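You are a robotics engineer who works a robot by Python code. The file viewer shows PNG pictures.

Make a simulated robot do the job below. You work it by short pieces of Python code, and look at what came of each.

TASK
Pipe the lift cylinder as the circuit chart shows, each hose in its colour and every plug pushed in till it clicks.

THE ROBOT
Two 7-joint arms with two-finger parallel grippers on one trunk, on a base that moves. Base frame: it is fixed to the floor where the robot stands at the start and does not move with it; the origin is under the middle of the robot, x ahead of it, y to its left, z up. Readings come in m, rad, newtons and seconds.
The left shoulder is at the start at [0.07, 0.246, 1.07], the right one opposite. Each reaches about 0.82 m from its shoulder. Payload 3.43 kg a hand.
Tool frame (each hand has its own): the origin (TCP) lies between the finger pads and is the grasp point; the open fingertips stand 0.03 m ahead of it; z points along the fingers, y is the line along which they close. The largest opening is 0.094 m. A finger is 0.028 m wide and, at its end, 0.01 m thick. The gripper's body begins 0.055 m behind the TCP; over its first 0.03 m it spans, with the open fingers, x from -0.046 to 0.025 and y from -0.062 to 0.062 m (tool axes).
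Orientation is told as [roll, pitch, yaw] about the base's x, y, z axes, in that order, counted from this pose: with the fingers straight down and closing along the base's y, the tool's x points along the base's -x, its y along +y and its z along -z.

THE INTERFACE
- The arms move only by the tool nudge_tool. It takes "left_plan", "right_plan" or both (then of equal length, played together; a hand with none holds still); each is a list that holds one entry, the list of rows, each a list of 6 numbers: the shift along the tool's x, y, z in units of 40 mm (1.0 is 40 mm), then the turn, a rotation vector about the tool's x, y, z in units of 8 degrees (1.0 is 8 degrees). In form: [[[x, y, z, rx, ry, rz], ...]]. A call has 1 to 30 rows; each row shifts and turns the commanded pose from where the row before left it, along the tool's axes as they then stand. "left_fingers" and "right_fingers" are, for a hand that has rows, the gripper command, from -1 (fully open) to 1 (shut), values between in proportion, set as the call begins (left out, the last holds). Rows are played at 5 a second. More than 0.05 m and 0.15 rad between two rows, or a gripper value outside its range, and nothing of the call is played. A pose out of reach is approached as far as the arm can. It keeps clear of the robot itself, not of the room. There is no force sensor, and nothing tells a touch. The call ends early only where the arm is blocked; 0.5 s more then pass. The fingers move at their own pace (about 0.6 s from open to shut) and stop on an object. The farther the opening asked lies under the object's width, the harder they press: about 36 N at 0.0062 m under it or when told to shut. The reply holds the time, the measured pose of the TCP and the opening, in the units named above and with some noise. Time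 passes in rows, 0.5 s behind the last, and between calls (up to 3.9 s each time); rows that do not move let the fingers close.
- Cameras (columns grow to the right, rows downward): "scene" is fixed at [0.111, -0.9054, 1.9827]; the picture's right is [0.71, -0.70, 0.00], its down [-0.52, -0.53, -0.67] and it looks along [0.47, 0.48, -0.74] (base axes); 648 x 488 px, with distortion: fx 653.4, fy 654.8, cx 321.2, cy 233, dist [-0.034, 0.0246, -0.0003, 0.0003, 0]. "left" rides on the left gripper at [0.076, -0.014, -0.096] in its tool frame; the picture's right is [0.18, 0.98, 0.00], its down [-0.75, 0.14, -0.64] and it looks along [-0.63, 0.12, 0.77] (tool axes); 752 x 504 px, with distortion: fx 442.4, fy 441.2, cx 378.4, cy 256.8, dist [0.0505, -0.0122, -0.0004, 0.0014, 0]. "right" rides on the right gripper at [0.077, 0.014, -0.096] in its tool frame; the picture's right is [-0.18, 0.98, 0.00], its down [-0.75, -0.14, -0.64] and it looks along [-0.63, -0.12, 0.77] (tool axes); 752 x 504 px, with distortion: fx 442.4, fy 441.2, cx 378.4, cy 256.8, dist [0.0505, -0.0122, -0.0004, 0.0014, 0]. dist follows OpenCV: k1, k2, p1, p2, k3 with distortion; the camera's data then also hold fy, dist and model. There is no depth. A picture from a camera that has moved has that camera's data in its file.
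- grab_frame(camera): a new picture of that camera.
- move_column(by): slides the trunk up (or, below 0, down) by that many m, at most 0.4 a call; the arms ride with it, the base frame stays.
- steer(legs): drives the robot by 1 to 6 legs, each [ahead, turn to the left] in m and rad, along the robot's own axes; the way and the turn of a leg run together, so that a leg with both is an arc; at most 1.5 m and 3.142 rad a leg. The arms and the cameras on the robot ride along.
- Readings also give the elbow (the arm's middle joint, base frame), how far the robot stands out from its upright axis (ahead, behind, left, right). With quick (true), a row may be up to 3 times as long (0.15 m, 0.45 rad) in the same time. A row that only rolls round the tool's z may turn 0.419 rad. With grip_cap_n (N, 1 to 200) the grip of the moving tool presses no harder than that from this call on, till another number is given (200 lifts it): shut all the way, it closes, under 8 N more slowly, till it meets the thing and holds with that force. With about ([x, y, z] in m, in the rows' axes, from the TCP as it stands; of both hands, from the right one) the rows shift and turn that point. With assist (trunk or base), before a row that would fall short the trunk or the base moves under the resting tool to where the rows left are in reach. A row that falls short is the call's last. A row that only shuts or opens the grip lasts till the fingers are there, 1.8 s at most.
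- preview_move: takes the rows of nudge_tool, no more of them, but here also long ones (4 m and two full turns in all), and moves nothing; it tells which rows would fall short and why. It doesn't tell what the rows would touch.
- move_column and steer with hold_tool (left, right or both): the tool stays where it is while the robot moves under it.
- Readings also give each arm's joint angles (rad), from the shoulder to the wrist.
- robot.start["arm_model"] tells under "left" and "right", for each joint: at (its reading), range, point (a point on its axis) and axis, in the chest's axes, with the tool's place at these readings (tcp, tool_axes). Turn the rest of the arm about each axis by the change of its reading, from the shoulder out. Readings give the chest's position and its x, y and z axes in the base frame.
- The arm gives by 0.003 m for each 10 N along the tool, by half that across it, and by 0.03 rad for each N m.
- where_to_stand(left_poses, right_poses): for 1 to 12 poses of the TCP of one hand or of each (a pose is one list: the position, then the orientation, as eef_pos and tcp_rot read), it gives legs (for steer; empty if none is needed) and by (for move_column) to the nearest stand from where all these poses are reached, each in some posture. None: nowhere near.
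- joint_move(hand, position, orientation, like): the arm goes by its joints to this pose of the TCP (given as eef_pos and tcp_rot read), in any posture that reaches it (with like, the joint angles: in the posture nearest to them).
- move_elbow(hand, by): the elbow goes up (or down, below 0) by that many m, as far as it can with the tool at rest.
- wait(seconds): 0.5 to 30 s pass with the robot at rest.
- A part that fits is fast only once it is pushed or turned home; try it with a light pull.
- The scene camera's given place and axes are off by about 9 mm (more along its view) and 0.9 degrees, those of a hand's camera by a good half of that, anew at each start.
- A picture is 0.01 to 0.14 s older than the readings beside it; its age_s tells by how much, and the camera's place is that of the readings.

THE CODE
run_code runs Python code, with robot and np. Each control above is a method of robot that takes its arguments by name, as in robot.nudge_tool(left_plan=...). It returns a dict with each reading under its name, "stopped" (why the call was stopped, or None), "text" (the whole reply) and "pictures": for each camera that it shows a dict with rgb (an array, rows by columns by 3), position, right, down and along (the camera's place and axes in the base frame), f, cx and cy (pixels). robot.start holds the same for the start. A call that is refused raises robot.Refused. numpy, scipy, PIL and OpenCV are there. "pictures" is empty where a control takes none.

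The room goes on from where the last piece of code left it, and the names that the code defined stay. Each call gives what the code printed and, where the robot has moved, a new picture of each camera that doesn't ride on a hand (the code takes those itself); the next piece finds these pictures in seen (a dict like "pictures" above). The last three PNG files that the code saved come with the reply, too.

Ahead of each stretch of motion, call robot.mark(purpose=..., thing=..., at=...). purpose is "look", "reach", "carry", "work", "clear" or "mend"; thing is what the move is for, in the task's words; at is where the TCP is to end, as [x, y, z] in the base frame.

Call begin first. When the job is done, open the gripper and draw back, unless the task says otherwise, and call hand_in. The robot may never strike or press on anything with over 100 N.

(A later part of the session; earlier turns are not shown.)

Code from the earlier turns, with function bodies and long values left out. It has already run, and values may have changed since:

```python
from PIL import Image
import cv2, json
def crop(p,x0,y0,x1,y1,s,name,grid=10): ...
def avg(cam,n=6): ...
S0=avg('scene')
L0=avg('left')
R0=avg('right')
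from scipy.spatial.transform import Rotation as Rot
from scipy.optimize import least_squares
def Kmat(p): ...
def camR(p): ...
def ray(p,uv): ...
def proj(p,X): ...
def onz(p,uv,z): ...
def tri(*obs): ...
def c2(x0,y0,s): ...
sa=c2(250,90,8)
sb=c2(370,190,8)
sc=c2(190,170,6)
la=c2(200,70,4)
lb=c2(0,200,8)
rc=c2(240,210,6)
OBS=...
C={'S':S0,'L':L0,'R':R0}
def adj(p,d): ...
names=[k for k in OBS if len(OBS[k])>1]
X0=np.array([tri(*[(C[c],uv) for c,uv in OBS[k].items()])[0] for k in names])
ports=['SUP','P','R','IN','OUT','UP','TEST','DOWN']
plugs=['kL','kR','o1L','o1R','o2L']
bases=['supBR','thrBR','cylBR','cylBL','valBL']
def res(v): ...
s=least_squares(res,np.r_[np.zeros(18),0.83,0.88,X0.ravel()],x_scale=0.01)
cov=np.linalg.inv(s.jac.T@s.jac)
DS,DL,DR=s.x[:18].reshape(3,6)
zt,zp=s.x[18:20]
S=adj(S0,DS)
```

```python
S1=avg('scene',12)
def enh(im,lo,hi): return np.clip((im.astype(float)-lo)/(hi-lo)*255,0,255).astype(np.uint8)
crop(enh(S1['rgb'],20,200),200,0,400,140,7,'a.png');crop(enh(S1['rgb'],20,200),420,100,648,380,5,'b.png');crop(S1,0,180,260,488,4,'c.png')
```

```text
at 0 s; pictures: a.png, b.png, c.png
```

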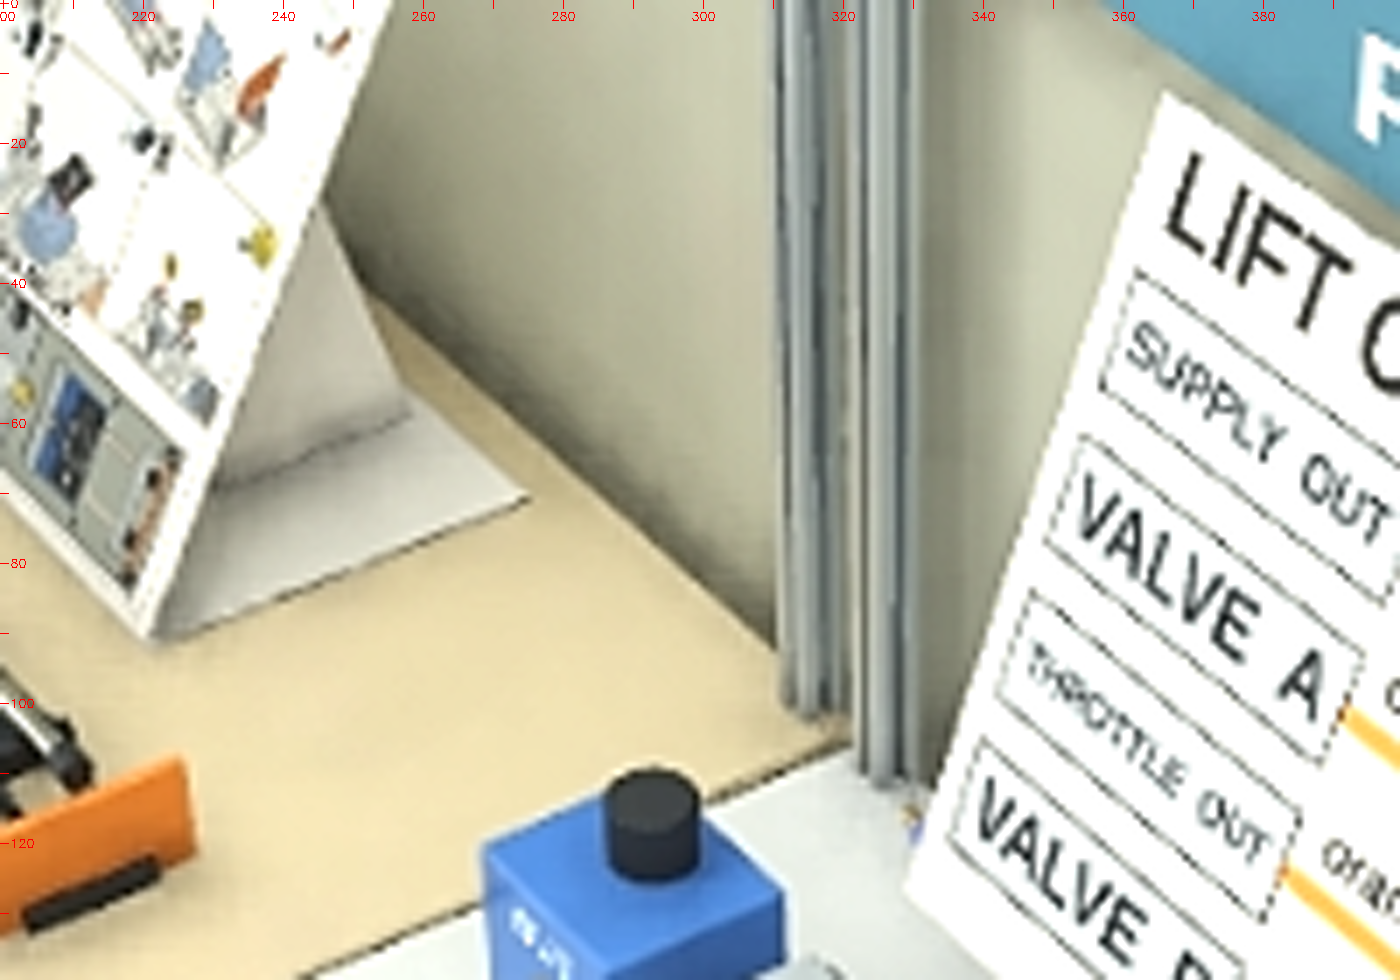

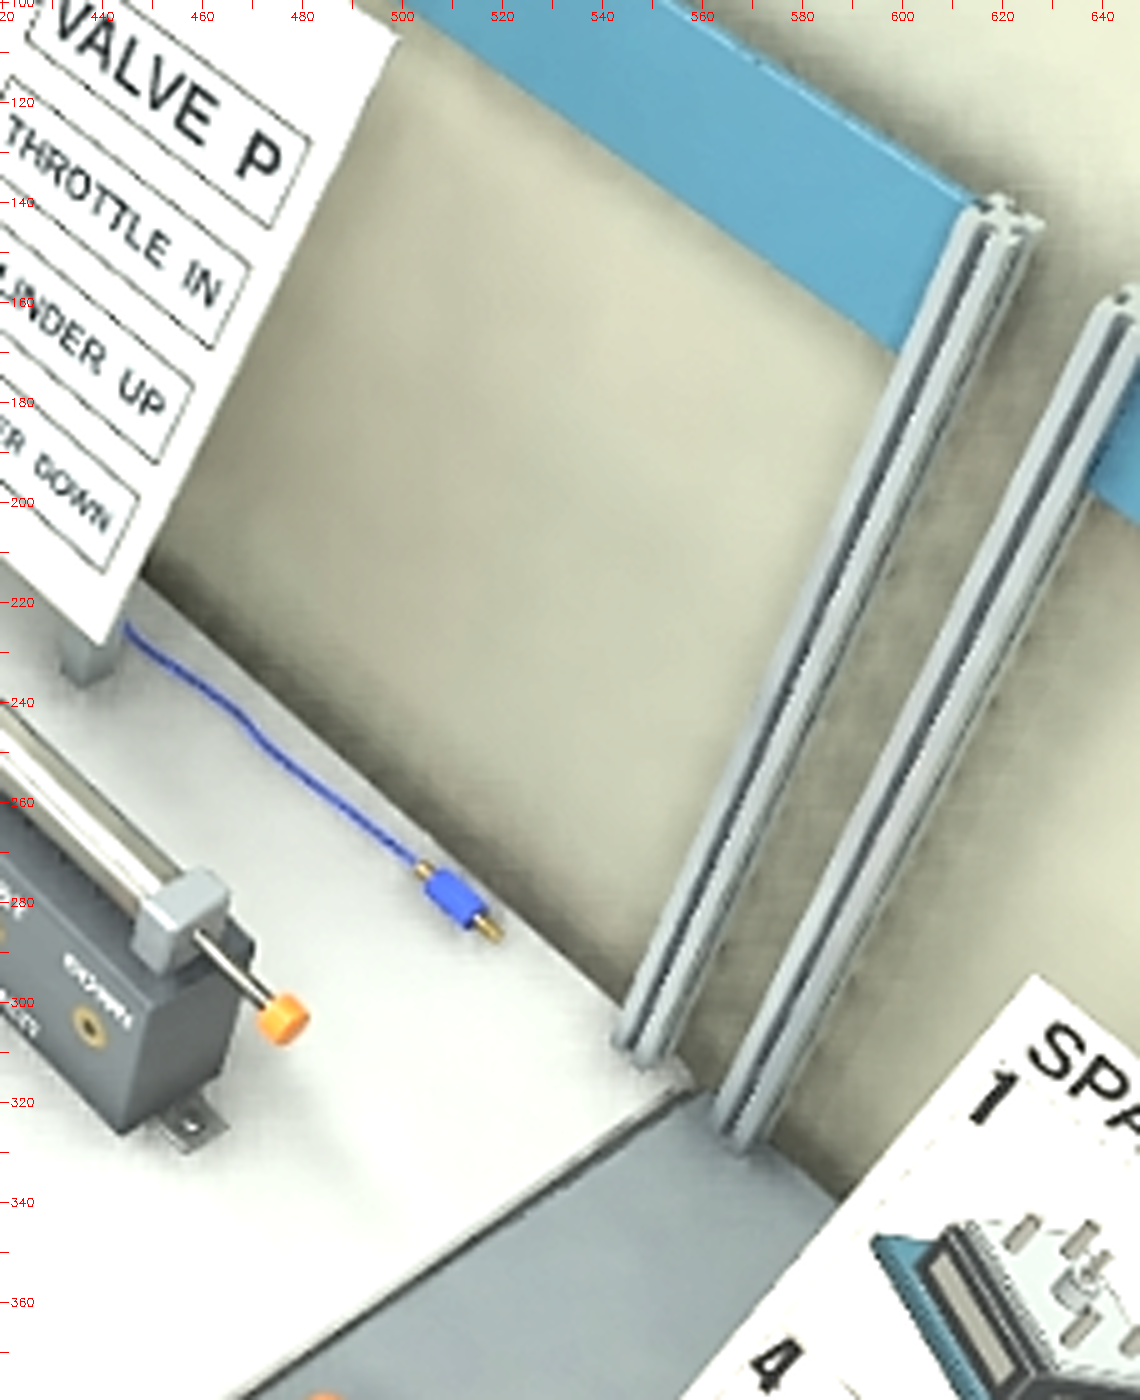

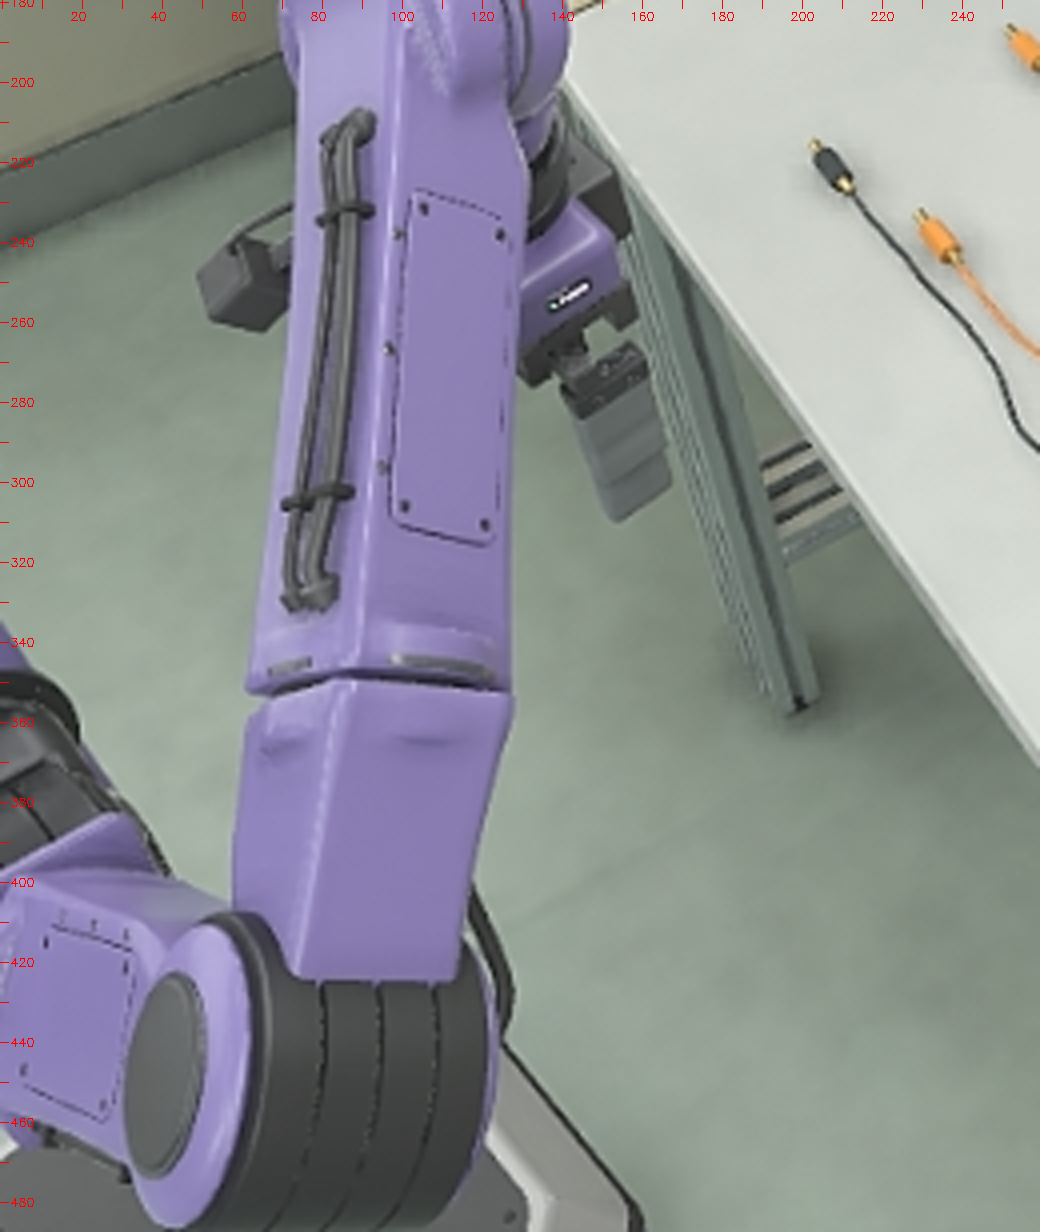

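```python
PT={k:x for k,x in zip(names,s.x[20:].reshape(-1,3))}
PT['A']=onz(S,OBS['A']['S'],zp);PT['B']=onz(S,OBS['B']['S'],zp)
pp=np.array([PT[k] for k in ports+['A','B']]);c=np.polyfit(pp[:,1],pp[:,0],1);TH=-np.arctan(c[0]);print(np.degrees(TH))
U=np.array([np.cos(TH),np.sin(TH),0]);V=np.array([-np.sin(TH),np.cos(TH),0]);Z=np.array([0,0,1.])
def T(p): return np.array([p@U,p@V,p[2]-zt])
def W(u,v,h): return u*U+v*V+(h+zt)*Z
def onplane(p,uv,n,c):
    o,d=ray(p,uv);return o+d*(c-o@n)/(d@n)
for k in PT:print(k,T(PT[k]))
uf=np.mean(pp@U)
for n,uv in[('supTop',sa(297,392)),('valTop',sa(717,805)),('thrTop',sa(1032,1125)),('cylTop',sb(640,890))]:print(n,T(onplane(S,uv,U,uf)))
for du in(.012,.018):
  for n,uv in[('cylcapTop',sb(675,770)),('valcapTop',sa(660,628))]:print(n,T(onplane(S,uv,U,uf+du)))
print('rod end',T(onplane(S,sb(862,918),U,uf+.028)))
print('post top',T(onplane(S,(621,147),U,1.118)),'banner low',T(onplane(S,(598,171),U,1.125)))
for uu in(1.04,1.05,1.06):print('chartBR',T(onplane(S,(440,228),U,uu)),'BL',T(onplane(S,(329,127),U,uu)))
vv=T(onplane(S,(440,228),U,1.05))[1];print('chartTR',T(onplane(S,(499.5,107),V,vv)))
for h in(0.15,0.25,0.35):print('base front',onz(S,(160,484),h),onz(S,(125,440),h))
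for n,uv in[('tray',(484,379)),('tray',(525,418)),('tray',(474,462)),('tray',(436,417))]:print(n,T(onz(S,uv,zt+.03)))
print('poster',T(onz(S,(531,411),zt)))
AM=robot.start['arm_model']
def fk(h,q,chest=None):
    m=AM[h];Rr=np.eye(3);t=np.zeros(3);pts=[]
    for i in range(7):
        a=np.array(m['axis'][i]);a/=np.linalg.norm(a);p=np.array(m['point'][i]);pts.append(Rr@p+t)
        Ri=Rot.from_rotvec(a*(q[i]-m['at'][i])).as_matrix();t=Rr@(p-Ri@p)+t;Rr=Rr@Ri
    return Rr@np.array(m['tcp'])+t,Rr@np.array(m['tool_axes']).T,np.array(pts)
for h in('left','right'):
    p,R_,pts=fk(h,AM[h]['at']);print(np.linalg.norm(pts[3]-pts[1]),np.linalg.norm(pts[5]-pts[3]),np.linalg.norm(p-pts[5]))
```

```text
-9.745480779317804
SUP [0.906  0.2679 0.0499]
P [0.9058 0.1545 0.0499]
R [0.906  0.1107 0.0499]
IN [ 0.9058 -0.0809  0.0499]
OUT [ 0.906  -0.1287  0.0497]
UP [ 0.906  -0.2284  0.0499]
TEST [ 0.9059 -0.2945  0.0499]
DOWN [ 0.906  -0.3603  0.05  ]
kL [0.6367 0.16   0.008 ]
kR [ 0.6357 -0.262   0.0077]
o1L [0.7861 0.179  0.0079]
o1R [ 0.7974 -0.283   0.0079]
o2L [0.6623 0.0727 0.0079]
supBR [0.9091 0.2251 0.    ]
thrBR [ 0.9088 -0.1536  0.0003]
cylBR [ 0.909  -0.3881  0.0003]
cylBL [ 0.9091 -0.2006  0.0001]
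valBL [ 0.9085  0.1822 -0.0001]
knob [ 0.941  -0.1049  0.1091]
A [0.9061 0.0671 0.0499]
B [0.9062 0.0233 0.0499]
supTop [0.906  0.2201 0.0949]
valTop [ 0.906  -0.007   0.0971]
thrTop [ 0.906  -0.1559  0.0948]
cylTop [ 0.906  -0.3876  0.0955]
cylcapTop [ 0.918  -0.3801  0.1279]
valcapTop [0.918  0.0394 0.1251]
cylcapTop [ 0.924  -0.3756  0.1185]
valcapTop [0.924  0.0477 0.1156]
rod end [ 0.934  -0.4334  0.114 ]
post top [ 1.118  -0.4871  0.4657] banner low [ 1.125  -0.4635  0.3911]
chartBR [ 1.04   -0.212   0.0691] BL [1.04   0.2257 0.0664]
chartBR [ 1.05   -0.2035  0.0552] BL [1.05   0.2398 0.0524]
chartBR [ 1.06   -0.1949  0.0412] BL [1.06   0.2539 0.0384]
chartTR [ 1.1569 -0.2035  0.3506]
base front [ 0.2629 -0.0924  0.15  ] [0.2641 0.0876 0.15  ]
base front [ 0.2544 -0.1368  0.25  ] [0.2555 0.0334 0.25  ]
base front [ 0.2459 -0.1813  0.35  ] [ 0.2469 -0.0209  0.35  ]
tray [ 0.8756 -0.5353  0.03  ]
tray [ 0.8816 -0.6383  0.03  ]
tray [ 0.7454 -0.6459  0.03  ]
tray [ 0.7466 -0.5423  0.03  ]
poster [ 0.9182 -0.6284  0.    ]
0.29106927010593203 0.33580714703531844 0.19000005263157166
0.2910887665300741 0.3357425650703229 0.19000005263157166
at 0 s; pictures: none, as the robot has not moved
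```

```python
R0tool=np.diag([-1.,1,-1])
def rpy2R(rpy): return Rot.from_euler('xyz',rpy).as_matrix()@R0tool
def R2rpy(R): return Rot.from_matrix(R@R0tool.T).as_euler('xyz')
def ori(yaw,tilt,lean=0):
    # yaw (deg, table frame) of the plug's pin direction; tilt: fingers lean toward the pin; lean: about pin axis
    return Rot.from_euler('z',TH+np.radians(yaw)).as_matrix()@Rot.from_euler('x',np.radians(lean)).as_matrix()@Rot.from_euler('y',-np.radians(tilt)).as_matrix()@R0tool
print(ori(0,12))
def ik(h,p,R,q0):
    rg=np.array(AM[h]['range']);mid=rg.mean(1);half=(rg[:,1]-rg[:,0])/2
    def f(q):
        pp_,RR,_=fk(h,q);return np.r_[(pp_-p)*100,Rot.from_matrix(RR@R.T).as_rotvec()*30,0.15*((q-mid)/half)**3]
    s_=least_squares(f,np.clip(q0,rg[:,0]+.01,rg[:,1]-.01),bounds=(rg[:,0],rg[:,1]))
    q=s_.x;return q,np.linalg.norm(s_.fun[:6]),np.min(np.minimum(q-rg[:,0],rg[:,1]-q))
keys={'left':[('o1L',.786,.17,.034,90,12,0),('A',.885,.067,.076,0,12,0),('o2L',.662,.065,.034,90,12,0),('OUT',.885,-.129,.076,0,12,0),('B',.885,.023,.076,0,12,0),('kL',.637,.15,.034,80,12,0),('SUP',.885,.268,.076,0,12,0)],
'right':[('o1R',.797,-.275,.034,-90,12,0),('IN',.885,-.081,.076,0,12,0),('o2R',.662,-.38,.034,-90,12,0),('UP',.885,-.228,.076,0,12,0),('blue',1.095,-.38,.03,-90,0,30),('DOWN',.885,-.36,.076,0,12,0),('kR',.636,-.255,.034,-90,12,0),('P',.885,.1545,.076,0,12,0)]}
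Rt=np.c_[U,V,Z]
print(ori(-90,0,30)[:,2]@Rt)
for ur,vr,zc in[(.34,-.04,1.07),(.34,-.04,1.2),(.28,-.04,1.15)]:
    print('stand',ur,vr,zc)
    for h in keys:
        q=np.array(AM[h]['at'])
        for n,u,v,hh,yw,tl,ln in keys[h]:
            p=np.array([u-ur,v-vr,hh+zt-zc]);q2,e,m=ik(h,p,Rt.T@ori(yw,tl,ln),q)
            if e<.05:q=q2
            print(' ',h,n,q2.round(2),round(e,2),round(m,2),'elbow',(fk(h,q2)[2][3]+[ur,vr,zc-zt]).round(2))
```

```text
[[-0.964   0.1693  0.2049]
 [ 0.1656  0.9856 -0.0352]
 [-0.2079  0.     -0.9781]]
[ 0.5   -0.    -0.866]
stand 0.34 -0.04 1.07
  left o1L [ 2.59  0.04  0.25  2.02 -0.36 -0.84  2.44] 0.0 0.37 elbow [0.59 0.21 0.48]
  left A [ 2.01  0.53  1.09  1.7  -1.01 -1.41  1.49] 0.0 0.81 elbow [0.65 0.33 0.34]
  left o2L [ 2.76 -0.1   0.62  2.3  -0.31 -0.77  2.83] 0.0 0.17 elbow [0.54 0.16 0.5 ]
  left OUT [ 1.81 -0.04  1.31  1.19 -0.97 -1.59  1.69] 0.0 0.36 elbow [0.69 0.17 0.3 ]
  left B [ 2.    0.4   1.11  1.63 -0.98 -1.4   1.54] 0.0 0.8 elbow [0.67 0.3  0.35]
  left kL [ 2.86  0.02  0.41  2.51 -0.51 -0.64  2.57] 0.99 0.0 elbow [0.52 0.2  0.52]
  left SUP [ 1.98  1.07  1.13  1.78 -1.09 -1.53  1.13] 0.0 0.73 elbow [0.56 0.45 0.3 ]
  right o1R [ 2.58  0.07  0.18  1.99 -0.35 -0.84  2.36] 0.0 0.38 elbow [ 0.59 -0.3   0.47]
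  right IN [ 1.98  0.34  1.12  1.58 -0.97 -1.41  1.57] 0.0 0.74 elbow [ 0.67 -0.36  0.35]
  right o2R [ 2.88 -0.02 -0.22  2.49 -0.26 -0.43  1.82] 0.0 0.02 elbow [ 0.51 -0.29  0.52]
  right UP [ 2.    0.77  1.09  1.78 -1.06 -1.45  1.37] 0.0 0.73 elbow [ 0.62 -0.47  0.33]
  right blue [ 1.89  0.29  0.28  0.78 -0.18 -0.73  1.72] 0.0 0.69 elbow [ 0.68 -0.36  0.31]
  right DOWN [ 1.97  1.1   1.13  1.77 -1.09 -1.54  1.1 ] 0.0 0.74 elbow [ 0.56 -0.53  0.29]
  right kR [ 2.79  0.26  0.36  2.51 -0.73 -0.83  2.91] 1.24 0.0 elbow [ 0.53 -0.35  0.5 ]
  right P [ 1.61 -0.4   1.57  0.71 -1.17 -1.78  1.67] 1.25 0.0 elbow [ 0.66 -0.15  0.25]
stand 0.34 -0.04 1.2
  left o1L [ 2.23 -0.11  0.15  1.9  -0.51 -0.51  2.48] 0.0 0.29 elbow [0.66 0.17 0.53]
  left A [ 1.82  0.44  0.94  1.64 -1.27 -1.12  1.49] 0.0 0.84 elbow [0.68 0.31 0.42]
  left o2L [ 2.39 -0.4   0.46  2.17 -0.62 -0.39  2.97] 0.0 0.0 elbow [0.61 0.08 0.55]
  left OUT [ 1.49 -0.06  1.32  1.12 -1.31 -1.48  1.67] 0.0 0.34 elbow [0.7  0.16 0.34]
  left B [ 1.76  0.34  1.01  1.56 -1.26 -1.18  1.55] 0.0 0.74 elbow [0.69 0.28 0.41]
  left kL [ 2.43 -0.4   0.27  2.39 -1.09 -0.11  3.  ] 0.62 0.0 elbow [0.6  0.09 0.56]
  left SUP [ 1.83  0.98  0.92  1.72 -1.33 -1.13  1.06] 0.0 0.8 elbow [0.59 0.43 0.4 ]
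  right o1R [ 2.22 -0.07  0.1   1.87 -0.48 -0.51  2.38] 0.0 0.33 elbow [ 0.66 -0.26  0.52]
  right IN [ 1.73  0.29  1.05  1.52 -1.26 -1.22  1.58] 0.0 0.69 elbow [ 0.69 -0.34  0.4 ]
  right o2R [ 2.39  0.54 -0.06  2.34  1.18  0.63 -0.36] 0.0 0.17 elbow [ 0.6  -0.44  0.54]
  right UP [ 1.86  0.66  0.88  1.72 -1.31 -1.09  1.34] 0.0 0.79 elbow [ 0.65 -0.44  0.43]
  right blue [ 1.44  0.27  0.6   0.38 -0.41 -0.71  1.68] 0.0 0.35 elbow [ 0.69 -0.35  0.31]
  right DOWN [ 1.83  1.    0.93  1.71 -1.33 -1.14  1.02] 0.0 0.81 elbow [ 0.58 -0.52  0.4 ]
  right kR [ 2.41 -0.4   0.18  2.4  -1.01 -0.04  3.  ] 0.08 0.0 elbow [ 0.61 -0.17  0.55]
  right P [ 1.31 -0.4   1.57  0.68 -1.52 -1.58  1.59] 1.89 0.0 elbow [ 0.66 -0.15  0.31]
stand 0.28 -0.04 1.15
  left o1L [ 2.26 -0.    0.21  1.71 -0.41 -0.79  2.42] 0.0 0.4 elbow [0.59 0.2  0.49]
  left A [ 1.82  0.38  1.02  1.39 -1.08 -1.24  1.3 ] 0.0 0.78 elbow [0.62 0.29 0.38]
  left o2L [ 2.43 -0.22  0.46  2.05 -0.48 -0.65  2.81] 0.0 0.18 elbow [0.55 0.13 0.52]
  left OUT [ 1.54 -0.19  1.37  0.76 -1.17 -1.54  1.44] 0.0 0.21 elbow [0.63 0.12 0.31]
  left B [ 1.77  0.28  1.09  1.31 -1.08 -1.3   1.37] 0.0 0.68 elbow [0.63 0.26 0.37]
  left kL [ 2.53 -0.17  0.27  2.29 -0.67 -0.39  2.56] 0.0 0.22 elbow [0.54 0.15 0.54]
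  left SUP [ 1.87  0.83  0.96  1.47 -1.1  -1.22  0.92] 0.0 1.04 elbow [0.56 0.4  0.37]
  right o1R [ 2.24  0.03  0.16  1.68 -0.39 -0.79  2.34] 0.0 0.43 elbow [ 0.59 -0.29  0.48]
  right IN [ 1.74  0.22  1.13  1.26 -1.09 -1.33  1.39] 0.0 0.63 elbow [ 0.64 -0.32  0.36]
  right o2R [ 2.47  0.   -0.17  2.22 -0.34 -0.29  1.91] 0.0 0.3 elbow [ 0.55 -0.29  0.53]
  right UP [ 1.87  0.57  0.95  1.47 -1.09 -1.2   1.17] 0.0 0.97 elbow [ 0.6  -0.42  0.39]
  right blue [ 1.46  0.17  0.33  0.19 -0.02 -0.82  1.63] 3.88 0.16 elbow [ 0.63 -0.33  0.27]
  right DOWN [ 1.87  0.85  0.96  1.46 -1.1  -1.22  0.89] 0.0 1.05 elbow [ 0.55 -0.49  0.37]
  right kR [ 2.53 -0.18  0.19  2.3  -0.48 -0.36  2.47] 0.0 0.22 elbow [ 0.54 -0.23  0.54]
  right P [ 1.44 -0.4   1.57  0.57 -1.41 -1.55  1.46] 4.39 0.0 elbow [ 0.6  -0.15  0.29]
at 0 s; pictures: none, as the robot has not moved
```

```python
import time
for h in AM:
    AM[h]['_a']=[np.array(a)/np.linalg.norm(a) for a in AM[h]['axis']]
    AM[h]['_K']=[np.array([[0,-a[2],a[1]],[a[2],0,-a[0]],[-a[1],a[0],0]]) for a in AM[h]['_a']]
    AM[h]['_p']=np.array(AM[h]['point']);u_,s_,vt_=np.linalg.svd(np.array(AM[h]['tool_axes']).T);AM[h]['_R']=u_@vt_
I3=np.eye(3)
def fk(h,q,jac=False):
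    m=AM[h];Rr=I3;t=np.zeros(3);pts=[];ax=[]
    for i in range(7):
        p=m['_p'][i];pts.append(Rr@p+t);ax.append(Rr@m['_a'][i]);d=q[i]-m['at'][i];K=m['_K'][i]
        Ri=I3+np.sin(d)*K+(1-np.cos(d))*K@K;t=Rr@(p-Ri@p)+t;Rr=Rr@Ri
    P_=Rr@np.array(m['tcp'])+t;pts=np.array(pts)
    if jac:
        ax=np.array(ax);return P_,Rr@m['_R'],np.r_[np.cross(ax,P_-pts).T,ax.T]
    return P_,Rr@m['_R'],pts
def ik(h,p,R,q0,n=40):
    rg=np.array(AM[h]['range']);q=np.array(q0,float)
    for i in range(n):
        P_,RR,J=fk(h,q,True);e=np.r_[p-P_,0.3*cv2.Rodrigues(R@RR.T)[0].ravel()];J=J.copy();J[3:]*=0.3
        Ji=J.T@np.linalg.inv(J@J.T+1e-4*np.eye(6))
        g=np.exp(-(q-rg[:,0])/.3)-np.exp(-(rg[:,1]-q)/.3)
        dq=Ji@e+(0.3 if i<n-8 else 0)*(np.eye(7)-Ji@J)@g;dq*=min(1,.4/np.abs(dq).max())
        q=np.clip(q+dq,rg[:,0],rg[:,1])
    return q,np.linalg.norm(e),np.min(np.minimum(q-rg[:,0],rg[:,1]-q))
qs={'left':np.array([2.1,.3,.8,1.7,-.8,-1.1,1.7]),'right':np.array([2.1,.3,.7,1.7,-.8,-1.1,1.7])}
def evalstand(ur,vr,hd,zc,verbose=False):
    Rb=Rot.from_euler('z',TH+np.radians(hd)).as_matrix();ob=W(ur,vr,zc-zt);out={}
    for h in keys:
        for n,u,v,hh,yw,tl,ln in keys[h]:
            q,e,m=ik(h,Rb.T@(W(u,v,hh)-ob),Rb.T@ori(yw,tl,ln),qs[h],25)
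            out[n]=round(m if e<.002 else -e*10,2)
            if verbose:print(n,q.round(2),out[n])
    return out
t0=time.time();rs=[]
for ur in(.27,.30,.33):
  for vr in(-.04,0,.04):
    for hd in(0,6,12):
      for zc in(1.07,1.15):
        o=evalstand(ur,vr,hd,zc);rs.append((min(o.values()),ur,vr,hd,zc,sorted(o.items(),key=lambda x:x[1])[:4]))
print(time.time()-t0)
for r in sorted(rs,key=lambda x:-x[0])[:12]:print(r)
```

```text
code9:23: RuntimeWarning: divide by zero encountered in scalar divide
  dq=Ji@e+(0.3 if i<n-8 else 0)*(np.eye(7)-Ji@J)@g;dq*=min(1,.4/np.abs(dq).max())
12.70778226852417
(np.float64(0.01), 0.33, 0, 0, 1.15, [('o2L', np.float64(0.01)), ('kR', np.float64(0.03)), ('P', np.float64(0.05)), ('kL', np.float64(0.1))])
(np.float64(-0.18), 0.33, 0.04, 0, 1.15, [('blue', np.float64(-0.18)), ('OUT', np.float64(-0.17)), ('o2L', np.float64(-0.08)), ('kR', np.float64(0.02))])
(np.float64(-0.21), 0.33, -0.04, 6, 1.15, [('kR', np.float64(-0.21)), ('o2L', np.float64(0.05)), ('o2R', np.float64(0.05)), ('P', np.float64(0.07))])
(np.float64(-0.28), 0.33, 0, 0, 1.07, [('kR', np.float64(-0.28)), ('kL', np.float64(0.05)), ('o2R', np.float64(0.06)), ('P', np.float64(0.07))])
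(np.float64(-0.32), 0.33, 0.04, 0, 1.07, [('kR', np.float64(-0.32)), ('OUT', np.float64(-0.04)), ('o2R', np.float64(0.07)), ('o2L', np.float64(0.12))])
(np.float64(-0.36), 0.33, 0, 6, 1.15, [('kR', np.float64(-0.36)), ('OUT', np.float64(-0.24)), ('o2L', np.float64(0.0)), ('o2R', np.float64(0.09))])
(np.float64(-0.37), 0.3, -0.04, 6, 1.07, [('P', np.float64(-0.37)), ('kR', np.float64(-0.06)), ('OUT', np.float64(0.06)), ('o2R', np.float64(0.06))])
(np.float64(-0.41), 0.3, 0, 0, 1.07, [('P', np.float64(-0.41)), ('blue', np.float64(-0.32)), ('kR', np.float64(0.06)), ('OUT', np.float64(0.09))])
(np.float64(-0.58), 0.3, -0.04, 6, 1.15, [('P', np.float64(-0.58)), ('OUT', np.float64(0.04)), ('kR', np.float64(0.06)), ('o2L', np.float64(0.1))])
(np.float64(-0.59), 0.3, 0, 0, 1.15, [('P', np.float64(-0.59)), ('blue', np.float64(-0.42)), ('o2L', np.float64(0.05)), ('OUT', np.float64(0.07))])
(np.float64(-0.68), 0.33, -0.04, 6, 1.07, [('kR', np.float64(-0.68)), ('o2R', np.float64(-0.14)), ('P', np.float64(0.08)), ('kL', np.float64(0.09))])
(np.float64(-0.71), 0.33, 0, 6, 1.07, [('kR', np.float64(-0.71)), ('OUT', np.float64(-0.13)), ('o2R', np.float64(0.02)), ('kL', np.float64(0.15))])
at 0 s; pictures: none, as the robot has not moved
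```

```python
import warnings;warnings.filterwarnings('ignore')
allk={k[0]:(h,k) for h in keys for k in keys[h]}
allk['blue']=('right',('blue',1.076,-.37,.034,-90,12,0))
allk['bL']=('left',('bL',.68,.05,.034,90,12,0))
def ev(ur,vr,hd,zc,ns):
    Rb=Rot.from_euler('z',TH+np.radians(hd)).as_matrix();ob=W(ur,vr,zc-zt);out={}
    for n in ns:
        h,(n,u,v,hh,yw,tl,ln)=allk[n]
        q,e,m=ik(h,Rb.T@(W(u,v,hh)-ob),Rb.T@ori(yw,tl,ln),qs[h],30)
        out[n]=float(round(m if e<.002 else -e*10,2))
    return out
og=['o1L','o1R','A','IN','o2L','o2R','OUT','UP']
for st in[(.27,-.02,0),(.27,-.05,0),(.27,-.08,0),(.27,0,-6),(.29,-.05,0),(.29,-.02,-4)]:
  for zc in(1.07,1.15):print(st,zc,ev(*st,zc,og))
for st in[(.27,-.05,15),(.27,-.05,22),(.29,-.05,15),(.29,-.05,22),(.27,-.05,30)]:
  for zc in(1.07,1.15):print(st,zc,ev(*st,zc,['kL','kR','SUP','P','blue']))
for st in[(.33,-.04,15),(.33,-.04,22),(.35,-.03,22),(.33,-.03,30),(.35,-.03,12)]:
  for zc in(1.07,1.15):print(st,zc,ev(*st,zc,['blue','DOWN','B','bL']))
```

```text
(0.27, -0.02, 0) 1.07 {'o1L': 0.44, 'o1R': 0.53, 'A': 0.72, 'IN': 0.65, 'o2L': 0.25, 'o2R': 0.18, 'OUT': 0.06, 'UP': 0.92}
(0.27, -0.02, 0) 1.15 {'o1L': 0.44, 'o1R': 0.53, 'A': 0.69, 'IN': 0.62, 'o2L': 0.12, 'o2R': 0.35, 'OUT': 0.03, 'UP': 0.96}
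(0.27, -0.05, 0) 1.07 {'o1L': 0.48, 'o1R': 0.5, 'A': 0.79, 'IN': 0.57, 'o2L': 0.3, 'o2R': 0.2, 'OUT': 0.22, 'UP': 0.92}
(0.27, -0.05, 0) 1.15 {'o1L': 0.47, 'o1R': 0.49, 'A': 0.76, 'IN': 0.55, 'o2L': 0.17, 'o2R': 0.33, 'OUT': 0.2, 'UP': 0.89}
(0.27, -0.08, 0) 1.07 {'o1L': 0.51, 'o1R': 0.46, 'A': 0.86, 'IN': 0.49, 'o2L': 0.31, 'o2R': 0.22, 'OUT': 0.33, 'UP': 0.86}
(0.27, -0.08, 0) 1.15 {'o1L': 0.51, 'o1R': 0.46, 'A': 0.83, 'IN': 0.47, 'o2L': 0.21, 'o2R': 0.32, 'OUT': 0.31, 'UP': 0.83}
(0.27, 0, -6) 1.07 {'o1L': 0.44, 'o1R': 0.55, 'A': 0.83, 'IN': 0.54, 'o2L': 0.25, 'o2R': 0.28, 'OUT': 0.22, 'UP': 0.86}
(0.27, 0, -6) 1.15 {'o1L': 0.44, 'o1R': 0.55, 'A': 0.79, 'IN': 0.52, 'o2L': 0.11, 'o2R': 0.45, 'OUT': 0.2, 'UP': 0.83}
(0.29, -0.05, 0) 1.07 {'o1L': 0.47, 'o1R': 0.49, 'A': 0.83, 'IN': 0.61, 'o2L': 0.28, 'o2R': 0.15, 'OUT': 0.28, 'UP': 0.9}
(0.29, -0.05, 0) 1.15 {'o1L': 0.46, 'o1R': 0.48, 'A': 0.8, 'IN': 0.58, 'o2L': 0.14, 'o2R': 0.25, 'OUT': 0.26, 'UP': 0.93}
(0.29, -0.02, -4) 1.07 {'o1L': 0.45, 'o1R': 0.51, 'A': 0.86, 'IN': 0.58, 'o2L': 0.26, 'o2R': 0.2, 'OUT': 0.29, 'UP': 0.93}
(0.29, -0.02, -4) 1.15 {'o1L': 0.45, 'o1R': 0.51, 'A': 0.82, 'IN': 0.56, 'o2L': 0.1, 'o2R': 0.33, 'OUT': 0.28, 'UP': 0.89}
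(0.27, -0.05, 15) 1.07 {'kL': 0.37, 'kR': -0.22, 'SUP': 0.74, 'P': 0.19, 'blue': -0.56}
(0.27, -0.05, 15) 1.15 {'kL': 0.31, 'kR': 0.04, 'SUP': 0.72, 'P': 0.16, 'blue': -0.66}
(0.27, -0.05, 22) 1.07 {'kL': 0.37, 'kR': -0.72, 'SUP': 0.47, 'P': 0.45, 'blue': -0.3}
(0.27, -0.05, 22) 1.15 {'kL': 0.3, 'kR': -0.36, 'SUP': 0.45, 'P': 0.43, 'blue': -0.36}
(0.29, -0.05, 15) 1.07 {'kL': 0.35, 'kR': -0.6, 'SUP': 0.81, 'P': 0.26, 'blue': -0.35}
(0.29, -0.05, 15) 1.15 {'kL': 0.29, 'kR': -0.17, 'SUP': 0.79, 'P': 0.24, 'blue': -0.45}
(0.29, -0.05, 22) 1.07 {'kL': 0.35, 'kR': -0.97, 'SUP': 0.58, 'P': 0.48, 'blue': -0.09}
(0.29, -0.05, 22) 1.15 {'kL': 0.28, 'kR': -0.76, 'SUP': 0.56, 'P': 0.46, 'blue': -0.19}
(0.27, -0.05, 30) 1.07 {'kL': 0.37, 'kR': -1.22, 'SUP': -0.25, 'P': 0.67, 'blue': -0.04}
(0.27, -0.05, 30) 1.15 {'kL': 0.3, 'kR': -0.98, 'SUP': -0.29, 'P': 0.64, 'blue': -0.19}
(0.33, -0.04, 15) 1.07 {'blue': 0.46, 'DOWN': 0.06, 'B': 0.39, 'bL': 0.16}
(0.33, -0.04, 15) 1.15 {'blue': 0.16, 'DOWN': 0.19, 'B': 0.38, 'bL': 0.03}
(0.33, -0.04, 22) 1.07 {'blue': 0.79, 'DOWN': 0.09, 'B': 0.2, 'bL': 0.11}
(0.33, -0.04, 22) 1.15 {'blue': 0.69, 'DOWN': 0.18, 'B': 0.19, 'bL': 0.01}
(0.35, -0.03, 22) 1.07 {'blue': 0.82, 'DOWN': 0.07, 'B': 0.23, 'bL': 0.09}
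(0.35, -0.03, 22) 1.15 {'blue': 0.88, 'DOWN': 0.15, 'B': 0.22, 'bL': -0.06}
(0.33, -0.03, 30) 1.07 {'blue': 0.69, 'DOWN': 0.13, 'B': -0.6, 'bL': 0.03}
(0.33, -0.03, 30) 1.15 {'blue': 0.89, 'DOWN': 0.1, 'B': -0.7, 'bL': -0.1}
(0.35, -0.03, 12) 1.07 {'blue': 0.6, 'DOWN': 0.02, 'B': 0.48, 'bL': 0.15}
(0.35, -0.03, 12) 1.15 {'blue': 0.45, 'DOWN': 0.54, 'B': 0.46, 'bL': 0.0}
at 0 s; pictures: none, as the robot has not moved
```

```python
print('leg foot',T(onz(S,(198,357),0)))
def arcs(legs,x=0,y=0,a=0):
    for s_,f in legs:
        c_=s_*np.sinc(f/2/np.pi);x+=c_*np.cos(a+f/2);y+=c_*np.sin(a+f/2);a+=f
    return x,y,a
legs=[[0.11,-0.42],[0.17,0.19]]
x,y,a=arcs(legs);print(T(np.array([x,y,0])),np.degrees(a-TH))
robot.mark(purpose='reach',thing='orange hose',at=[float(v) for v in W(.786,.17,.034)])
r=robot.steer(legs=legs);print(r['text'])
L1=avg('left');R1=avg('right')
Image.fromarray(L1['rgb']).save('l.png');Image.fromarray(R1['rgb']).save('r.png')
```

```text
leg foot [ 0.5789  0.3537 -0.8256]
[ 0.2768 -0.0305 -0.8256] -3.4325485086911285
time: 3.4
left_eef_pos: [0.8211, -0.1219, 1.1931]
left_tcp_rot: [-0.001, -0.001, -0.23]
left_width: 0.0941
left_joint angles: [2.578, -0.058, 0.522, 0.881, 0.518, -2.152, 1.187]
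left_elbow: [0.5628, 0.0749, 1.2986]
right_eef_pos: [0.5406, -0.4077, 1.1898]
right_tcp_rot: [0.002, -0.002, -0.228]
right_width: 0.0939
right_joint angles: [2.96, 1.0, 0.955, 1.923, 0.253, -2.501, 1.838]
right_elbow: [0.282, -0.5685, 1.2436]
trunk travel left (down, up): [-0.65, 0.19]
robot x, y, heading: [0.2738, -0.077, -0.229]
stands out: [0.599, 0.272, 0.309, 0.555]
chest position: [0.2725, -0.0779, 1.0702]
chest axes: [[0.9737, -0.2276, 0.0007], [0.2276, 0.9737, 0.0003], [-0.0007, -0.0001, 1.0]]
at 3 s; pictures: scene, l.png, r.png
```

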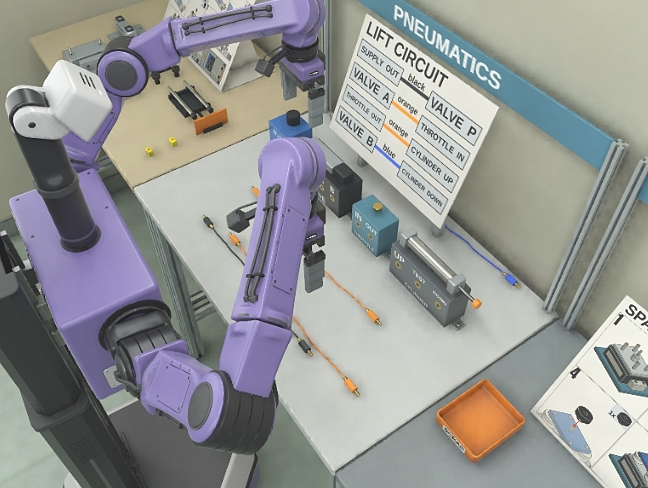

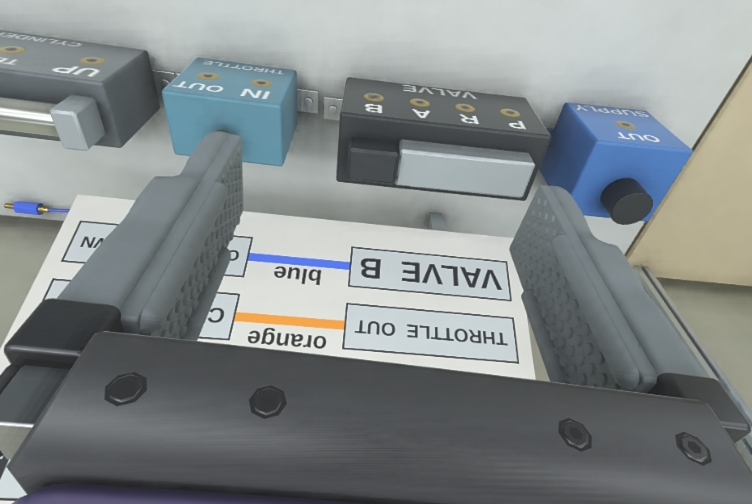

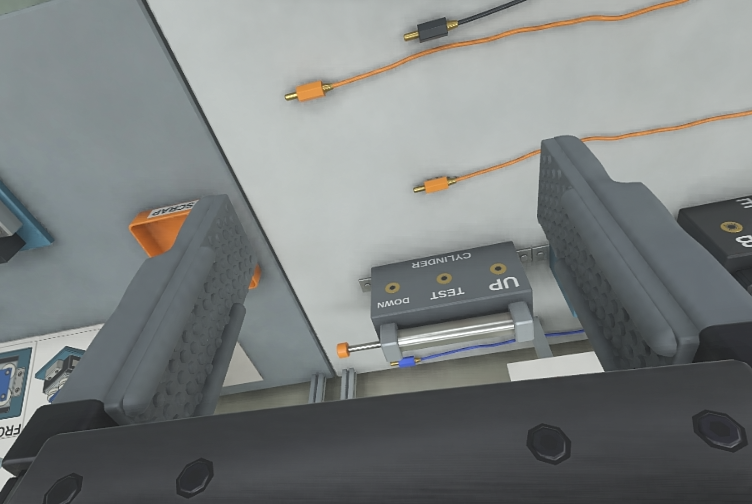

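```python
def montage(p,pts,r=14,s=8,name='m.png',cols=5,marks=None):
    tiles=[]
    for k,uv in pts.items():
        im=cv2.copyMakeBorder(p['rgb'],60,60,60,60,cv2.BORDER_CONSTANT)
        M=np.array([[s,0,(r-uv[0]-60)*s],[0,s,(r-uv[1]-60)*s]],float)
        t=cv2.warpAffine(im,M,(2*r*s,2*r*s),flags=cv2.INTER_CUBIC)
        cv2.drawMarker(t,(r*s,r*s),(255,0,0),cv2.MARKER_CROSS,10,1);cv2.putText(t,k,(3,14),0,.5,(255,0,0),1);tiles.append(t)
    while len(tiles)%cols:tiles.append(np.zeros_like(tiles[0]))
    out=np.vstack([np.hstack(tiles[i:i+cols]) for i in range(0,len(tiles),cols)])
    if name:Image.fromarray(out).save(name)
    return out
def findport(p,uv,r=16,s=6):
    im=cv2.copyMakeBorder(p['rgb'],60,60,60,60,cv2.BORDER_REPLICATE)
    for it in range(2):
        M=np.array([[s,0,(r-uv[0]-60)*s],[0,s,(r-uv[1]-60)*s]],float)
        t=cv2.warpAffine(im,M,(2*r*s,2*r*s),flags=cv2.INTER_CUBIC).astype(float)
        y=t[...,0]-t[...,2];hi=np.percentile(y,97);m=(y>max(hi*.55,12)).astype(np.uint8)
        n,lab,st,ce=cv2.connectedComponentsWithStats(m)
        if n<2:return None
        i=1+np.argmax(st[1:,4]/(1+np.linalg.norm(ce[1:]-r*s,axis=1)/(s*6)))
        hull=cv2.convexHull(np.argwhere(lab==i)[:,::-1].astype(np.int32));f=np.zeros_like(m);cv2.fillConvexPoly(f,hull,1)
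        f=cv2.erode(f,np.ones((7,7),np.uint8));g=t.mean(2)
        ring=np.median(g[lab==i]);
        if f.sum()==0:return None
        lo=g[f>0].min();w=np.clip((ring*.75+lo*.25-g),0,(ring-lo)*.5)*f
        yy,xx=np.mgrid[:2*r*s,:2*r*s];uv=np.array([uv[0]-r+(w*xx).sum()/w.sum()/s,uv[1]-r+(w*yy).sum()/w.sum()/s])
    return uv
VIEWS={'S0':('S',S1),'L0':('L',L0),'R0':('R',R0),'L1':('L',L1),'R1':('R',R1)}
DD={'S':DS,'L':DL,'R':DR}
OB={}  # (view,name)->uv
for k,o in OBS.items():
    for c,uv in o.items():OB[(c+'0',k)]=np.array(uv)
allports=['SUP','P','R','A','B','IN','OUT','UP','TEST','DOWN']
def addports(vn,ks,r=16,name=None):
    c,p=VIEWS[vn];q=adj(p,DD[c]);d={}
    for k in ks:
        u0=proj(q,PT[k]);uv=findport(p,u0,r)
        if uv is not None:OB[(vn,k)]=uv;d[k]=uv;print(vn,k,uv.round(1),(uv-u0).round(1))
    if name:montage(p,d,r=r,s=max(2,112//r),name=name)
addports('L1',['SUP','P','R','A','B','IN','OUT','UP'],name='a.png');addports('R1',['B','UP','TEST','DOWN'],name='b.png')
addports('L0',['SUP','P','R','IN','OUT']);addports('R0',['UP','TEST','DOWN'],12)
crop(R1,270,0,480,210,7,'c.png')
```

```text
L1 SUP [625.2 124.3] [-2.9 -1.2]
L1 P [510.  112.3] [-3.5 -0.3]
L1 R [464.8 107.1] [-3.8 -0.5]
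L1 A [419.3 101.9] [-4.2 -0.4]
L1 B [373.3  96.6] [-4.5 -0.2]
L1 IN [260.9  82.5] [-4.6  0.7]
L1 OUT [207.5  75.5] [-4.5  0.7]
L1 UP [91.3 59.9] [-4.   1.4]
R1 B [731.  226.3] [-0.3 -1.9]
R1 UP [497.7 268.1] [-0.1 -1.2]
R1 TEST [443.7 277.7] [ 0.3 -1.1]
R1 DOWN [392.  287.2] [ 0.5 -1.1]
L0 SUP [350.9 321.5] [0.2 0. ]
L0 P [270.6 302. ] [-0. -0.]
L0 R [237.7 294.1] [ 0.  -0.1]
L0 IN [ 76.8 255.7] [-0. -0.]
L0 OUT [ 31.9 245.1] [0.1 0.1]
R0 UP [359.9 390.9] [-0.2  0. ]
R0 TEST [318.2 391.5] [-0.1  0.1]
R0 DOWN [276.3 392.2] [-0. -0.]
at 3 s; pictures: a.png, b.png, c.png
```

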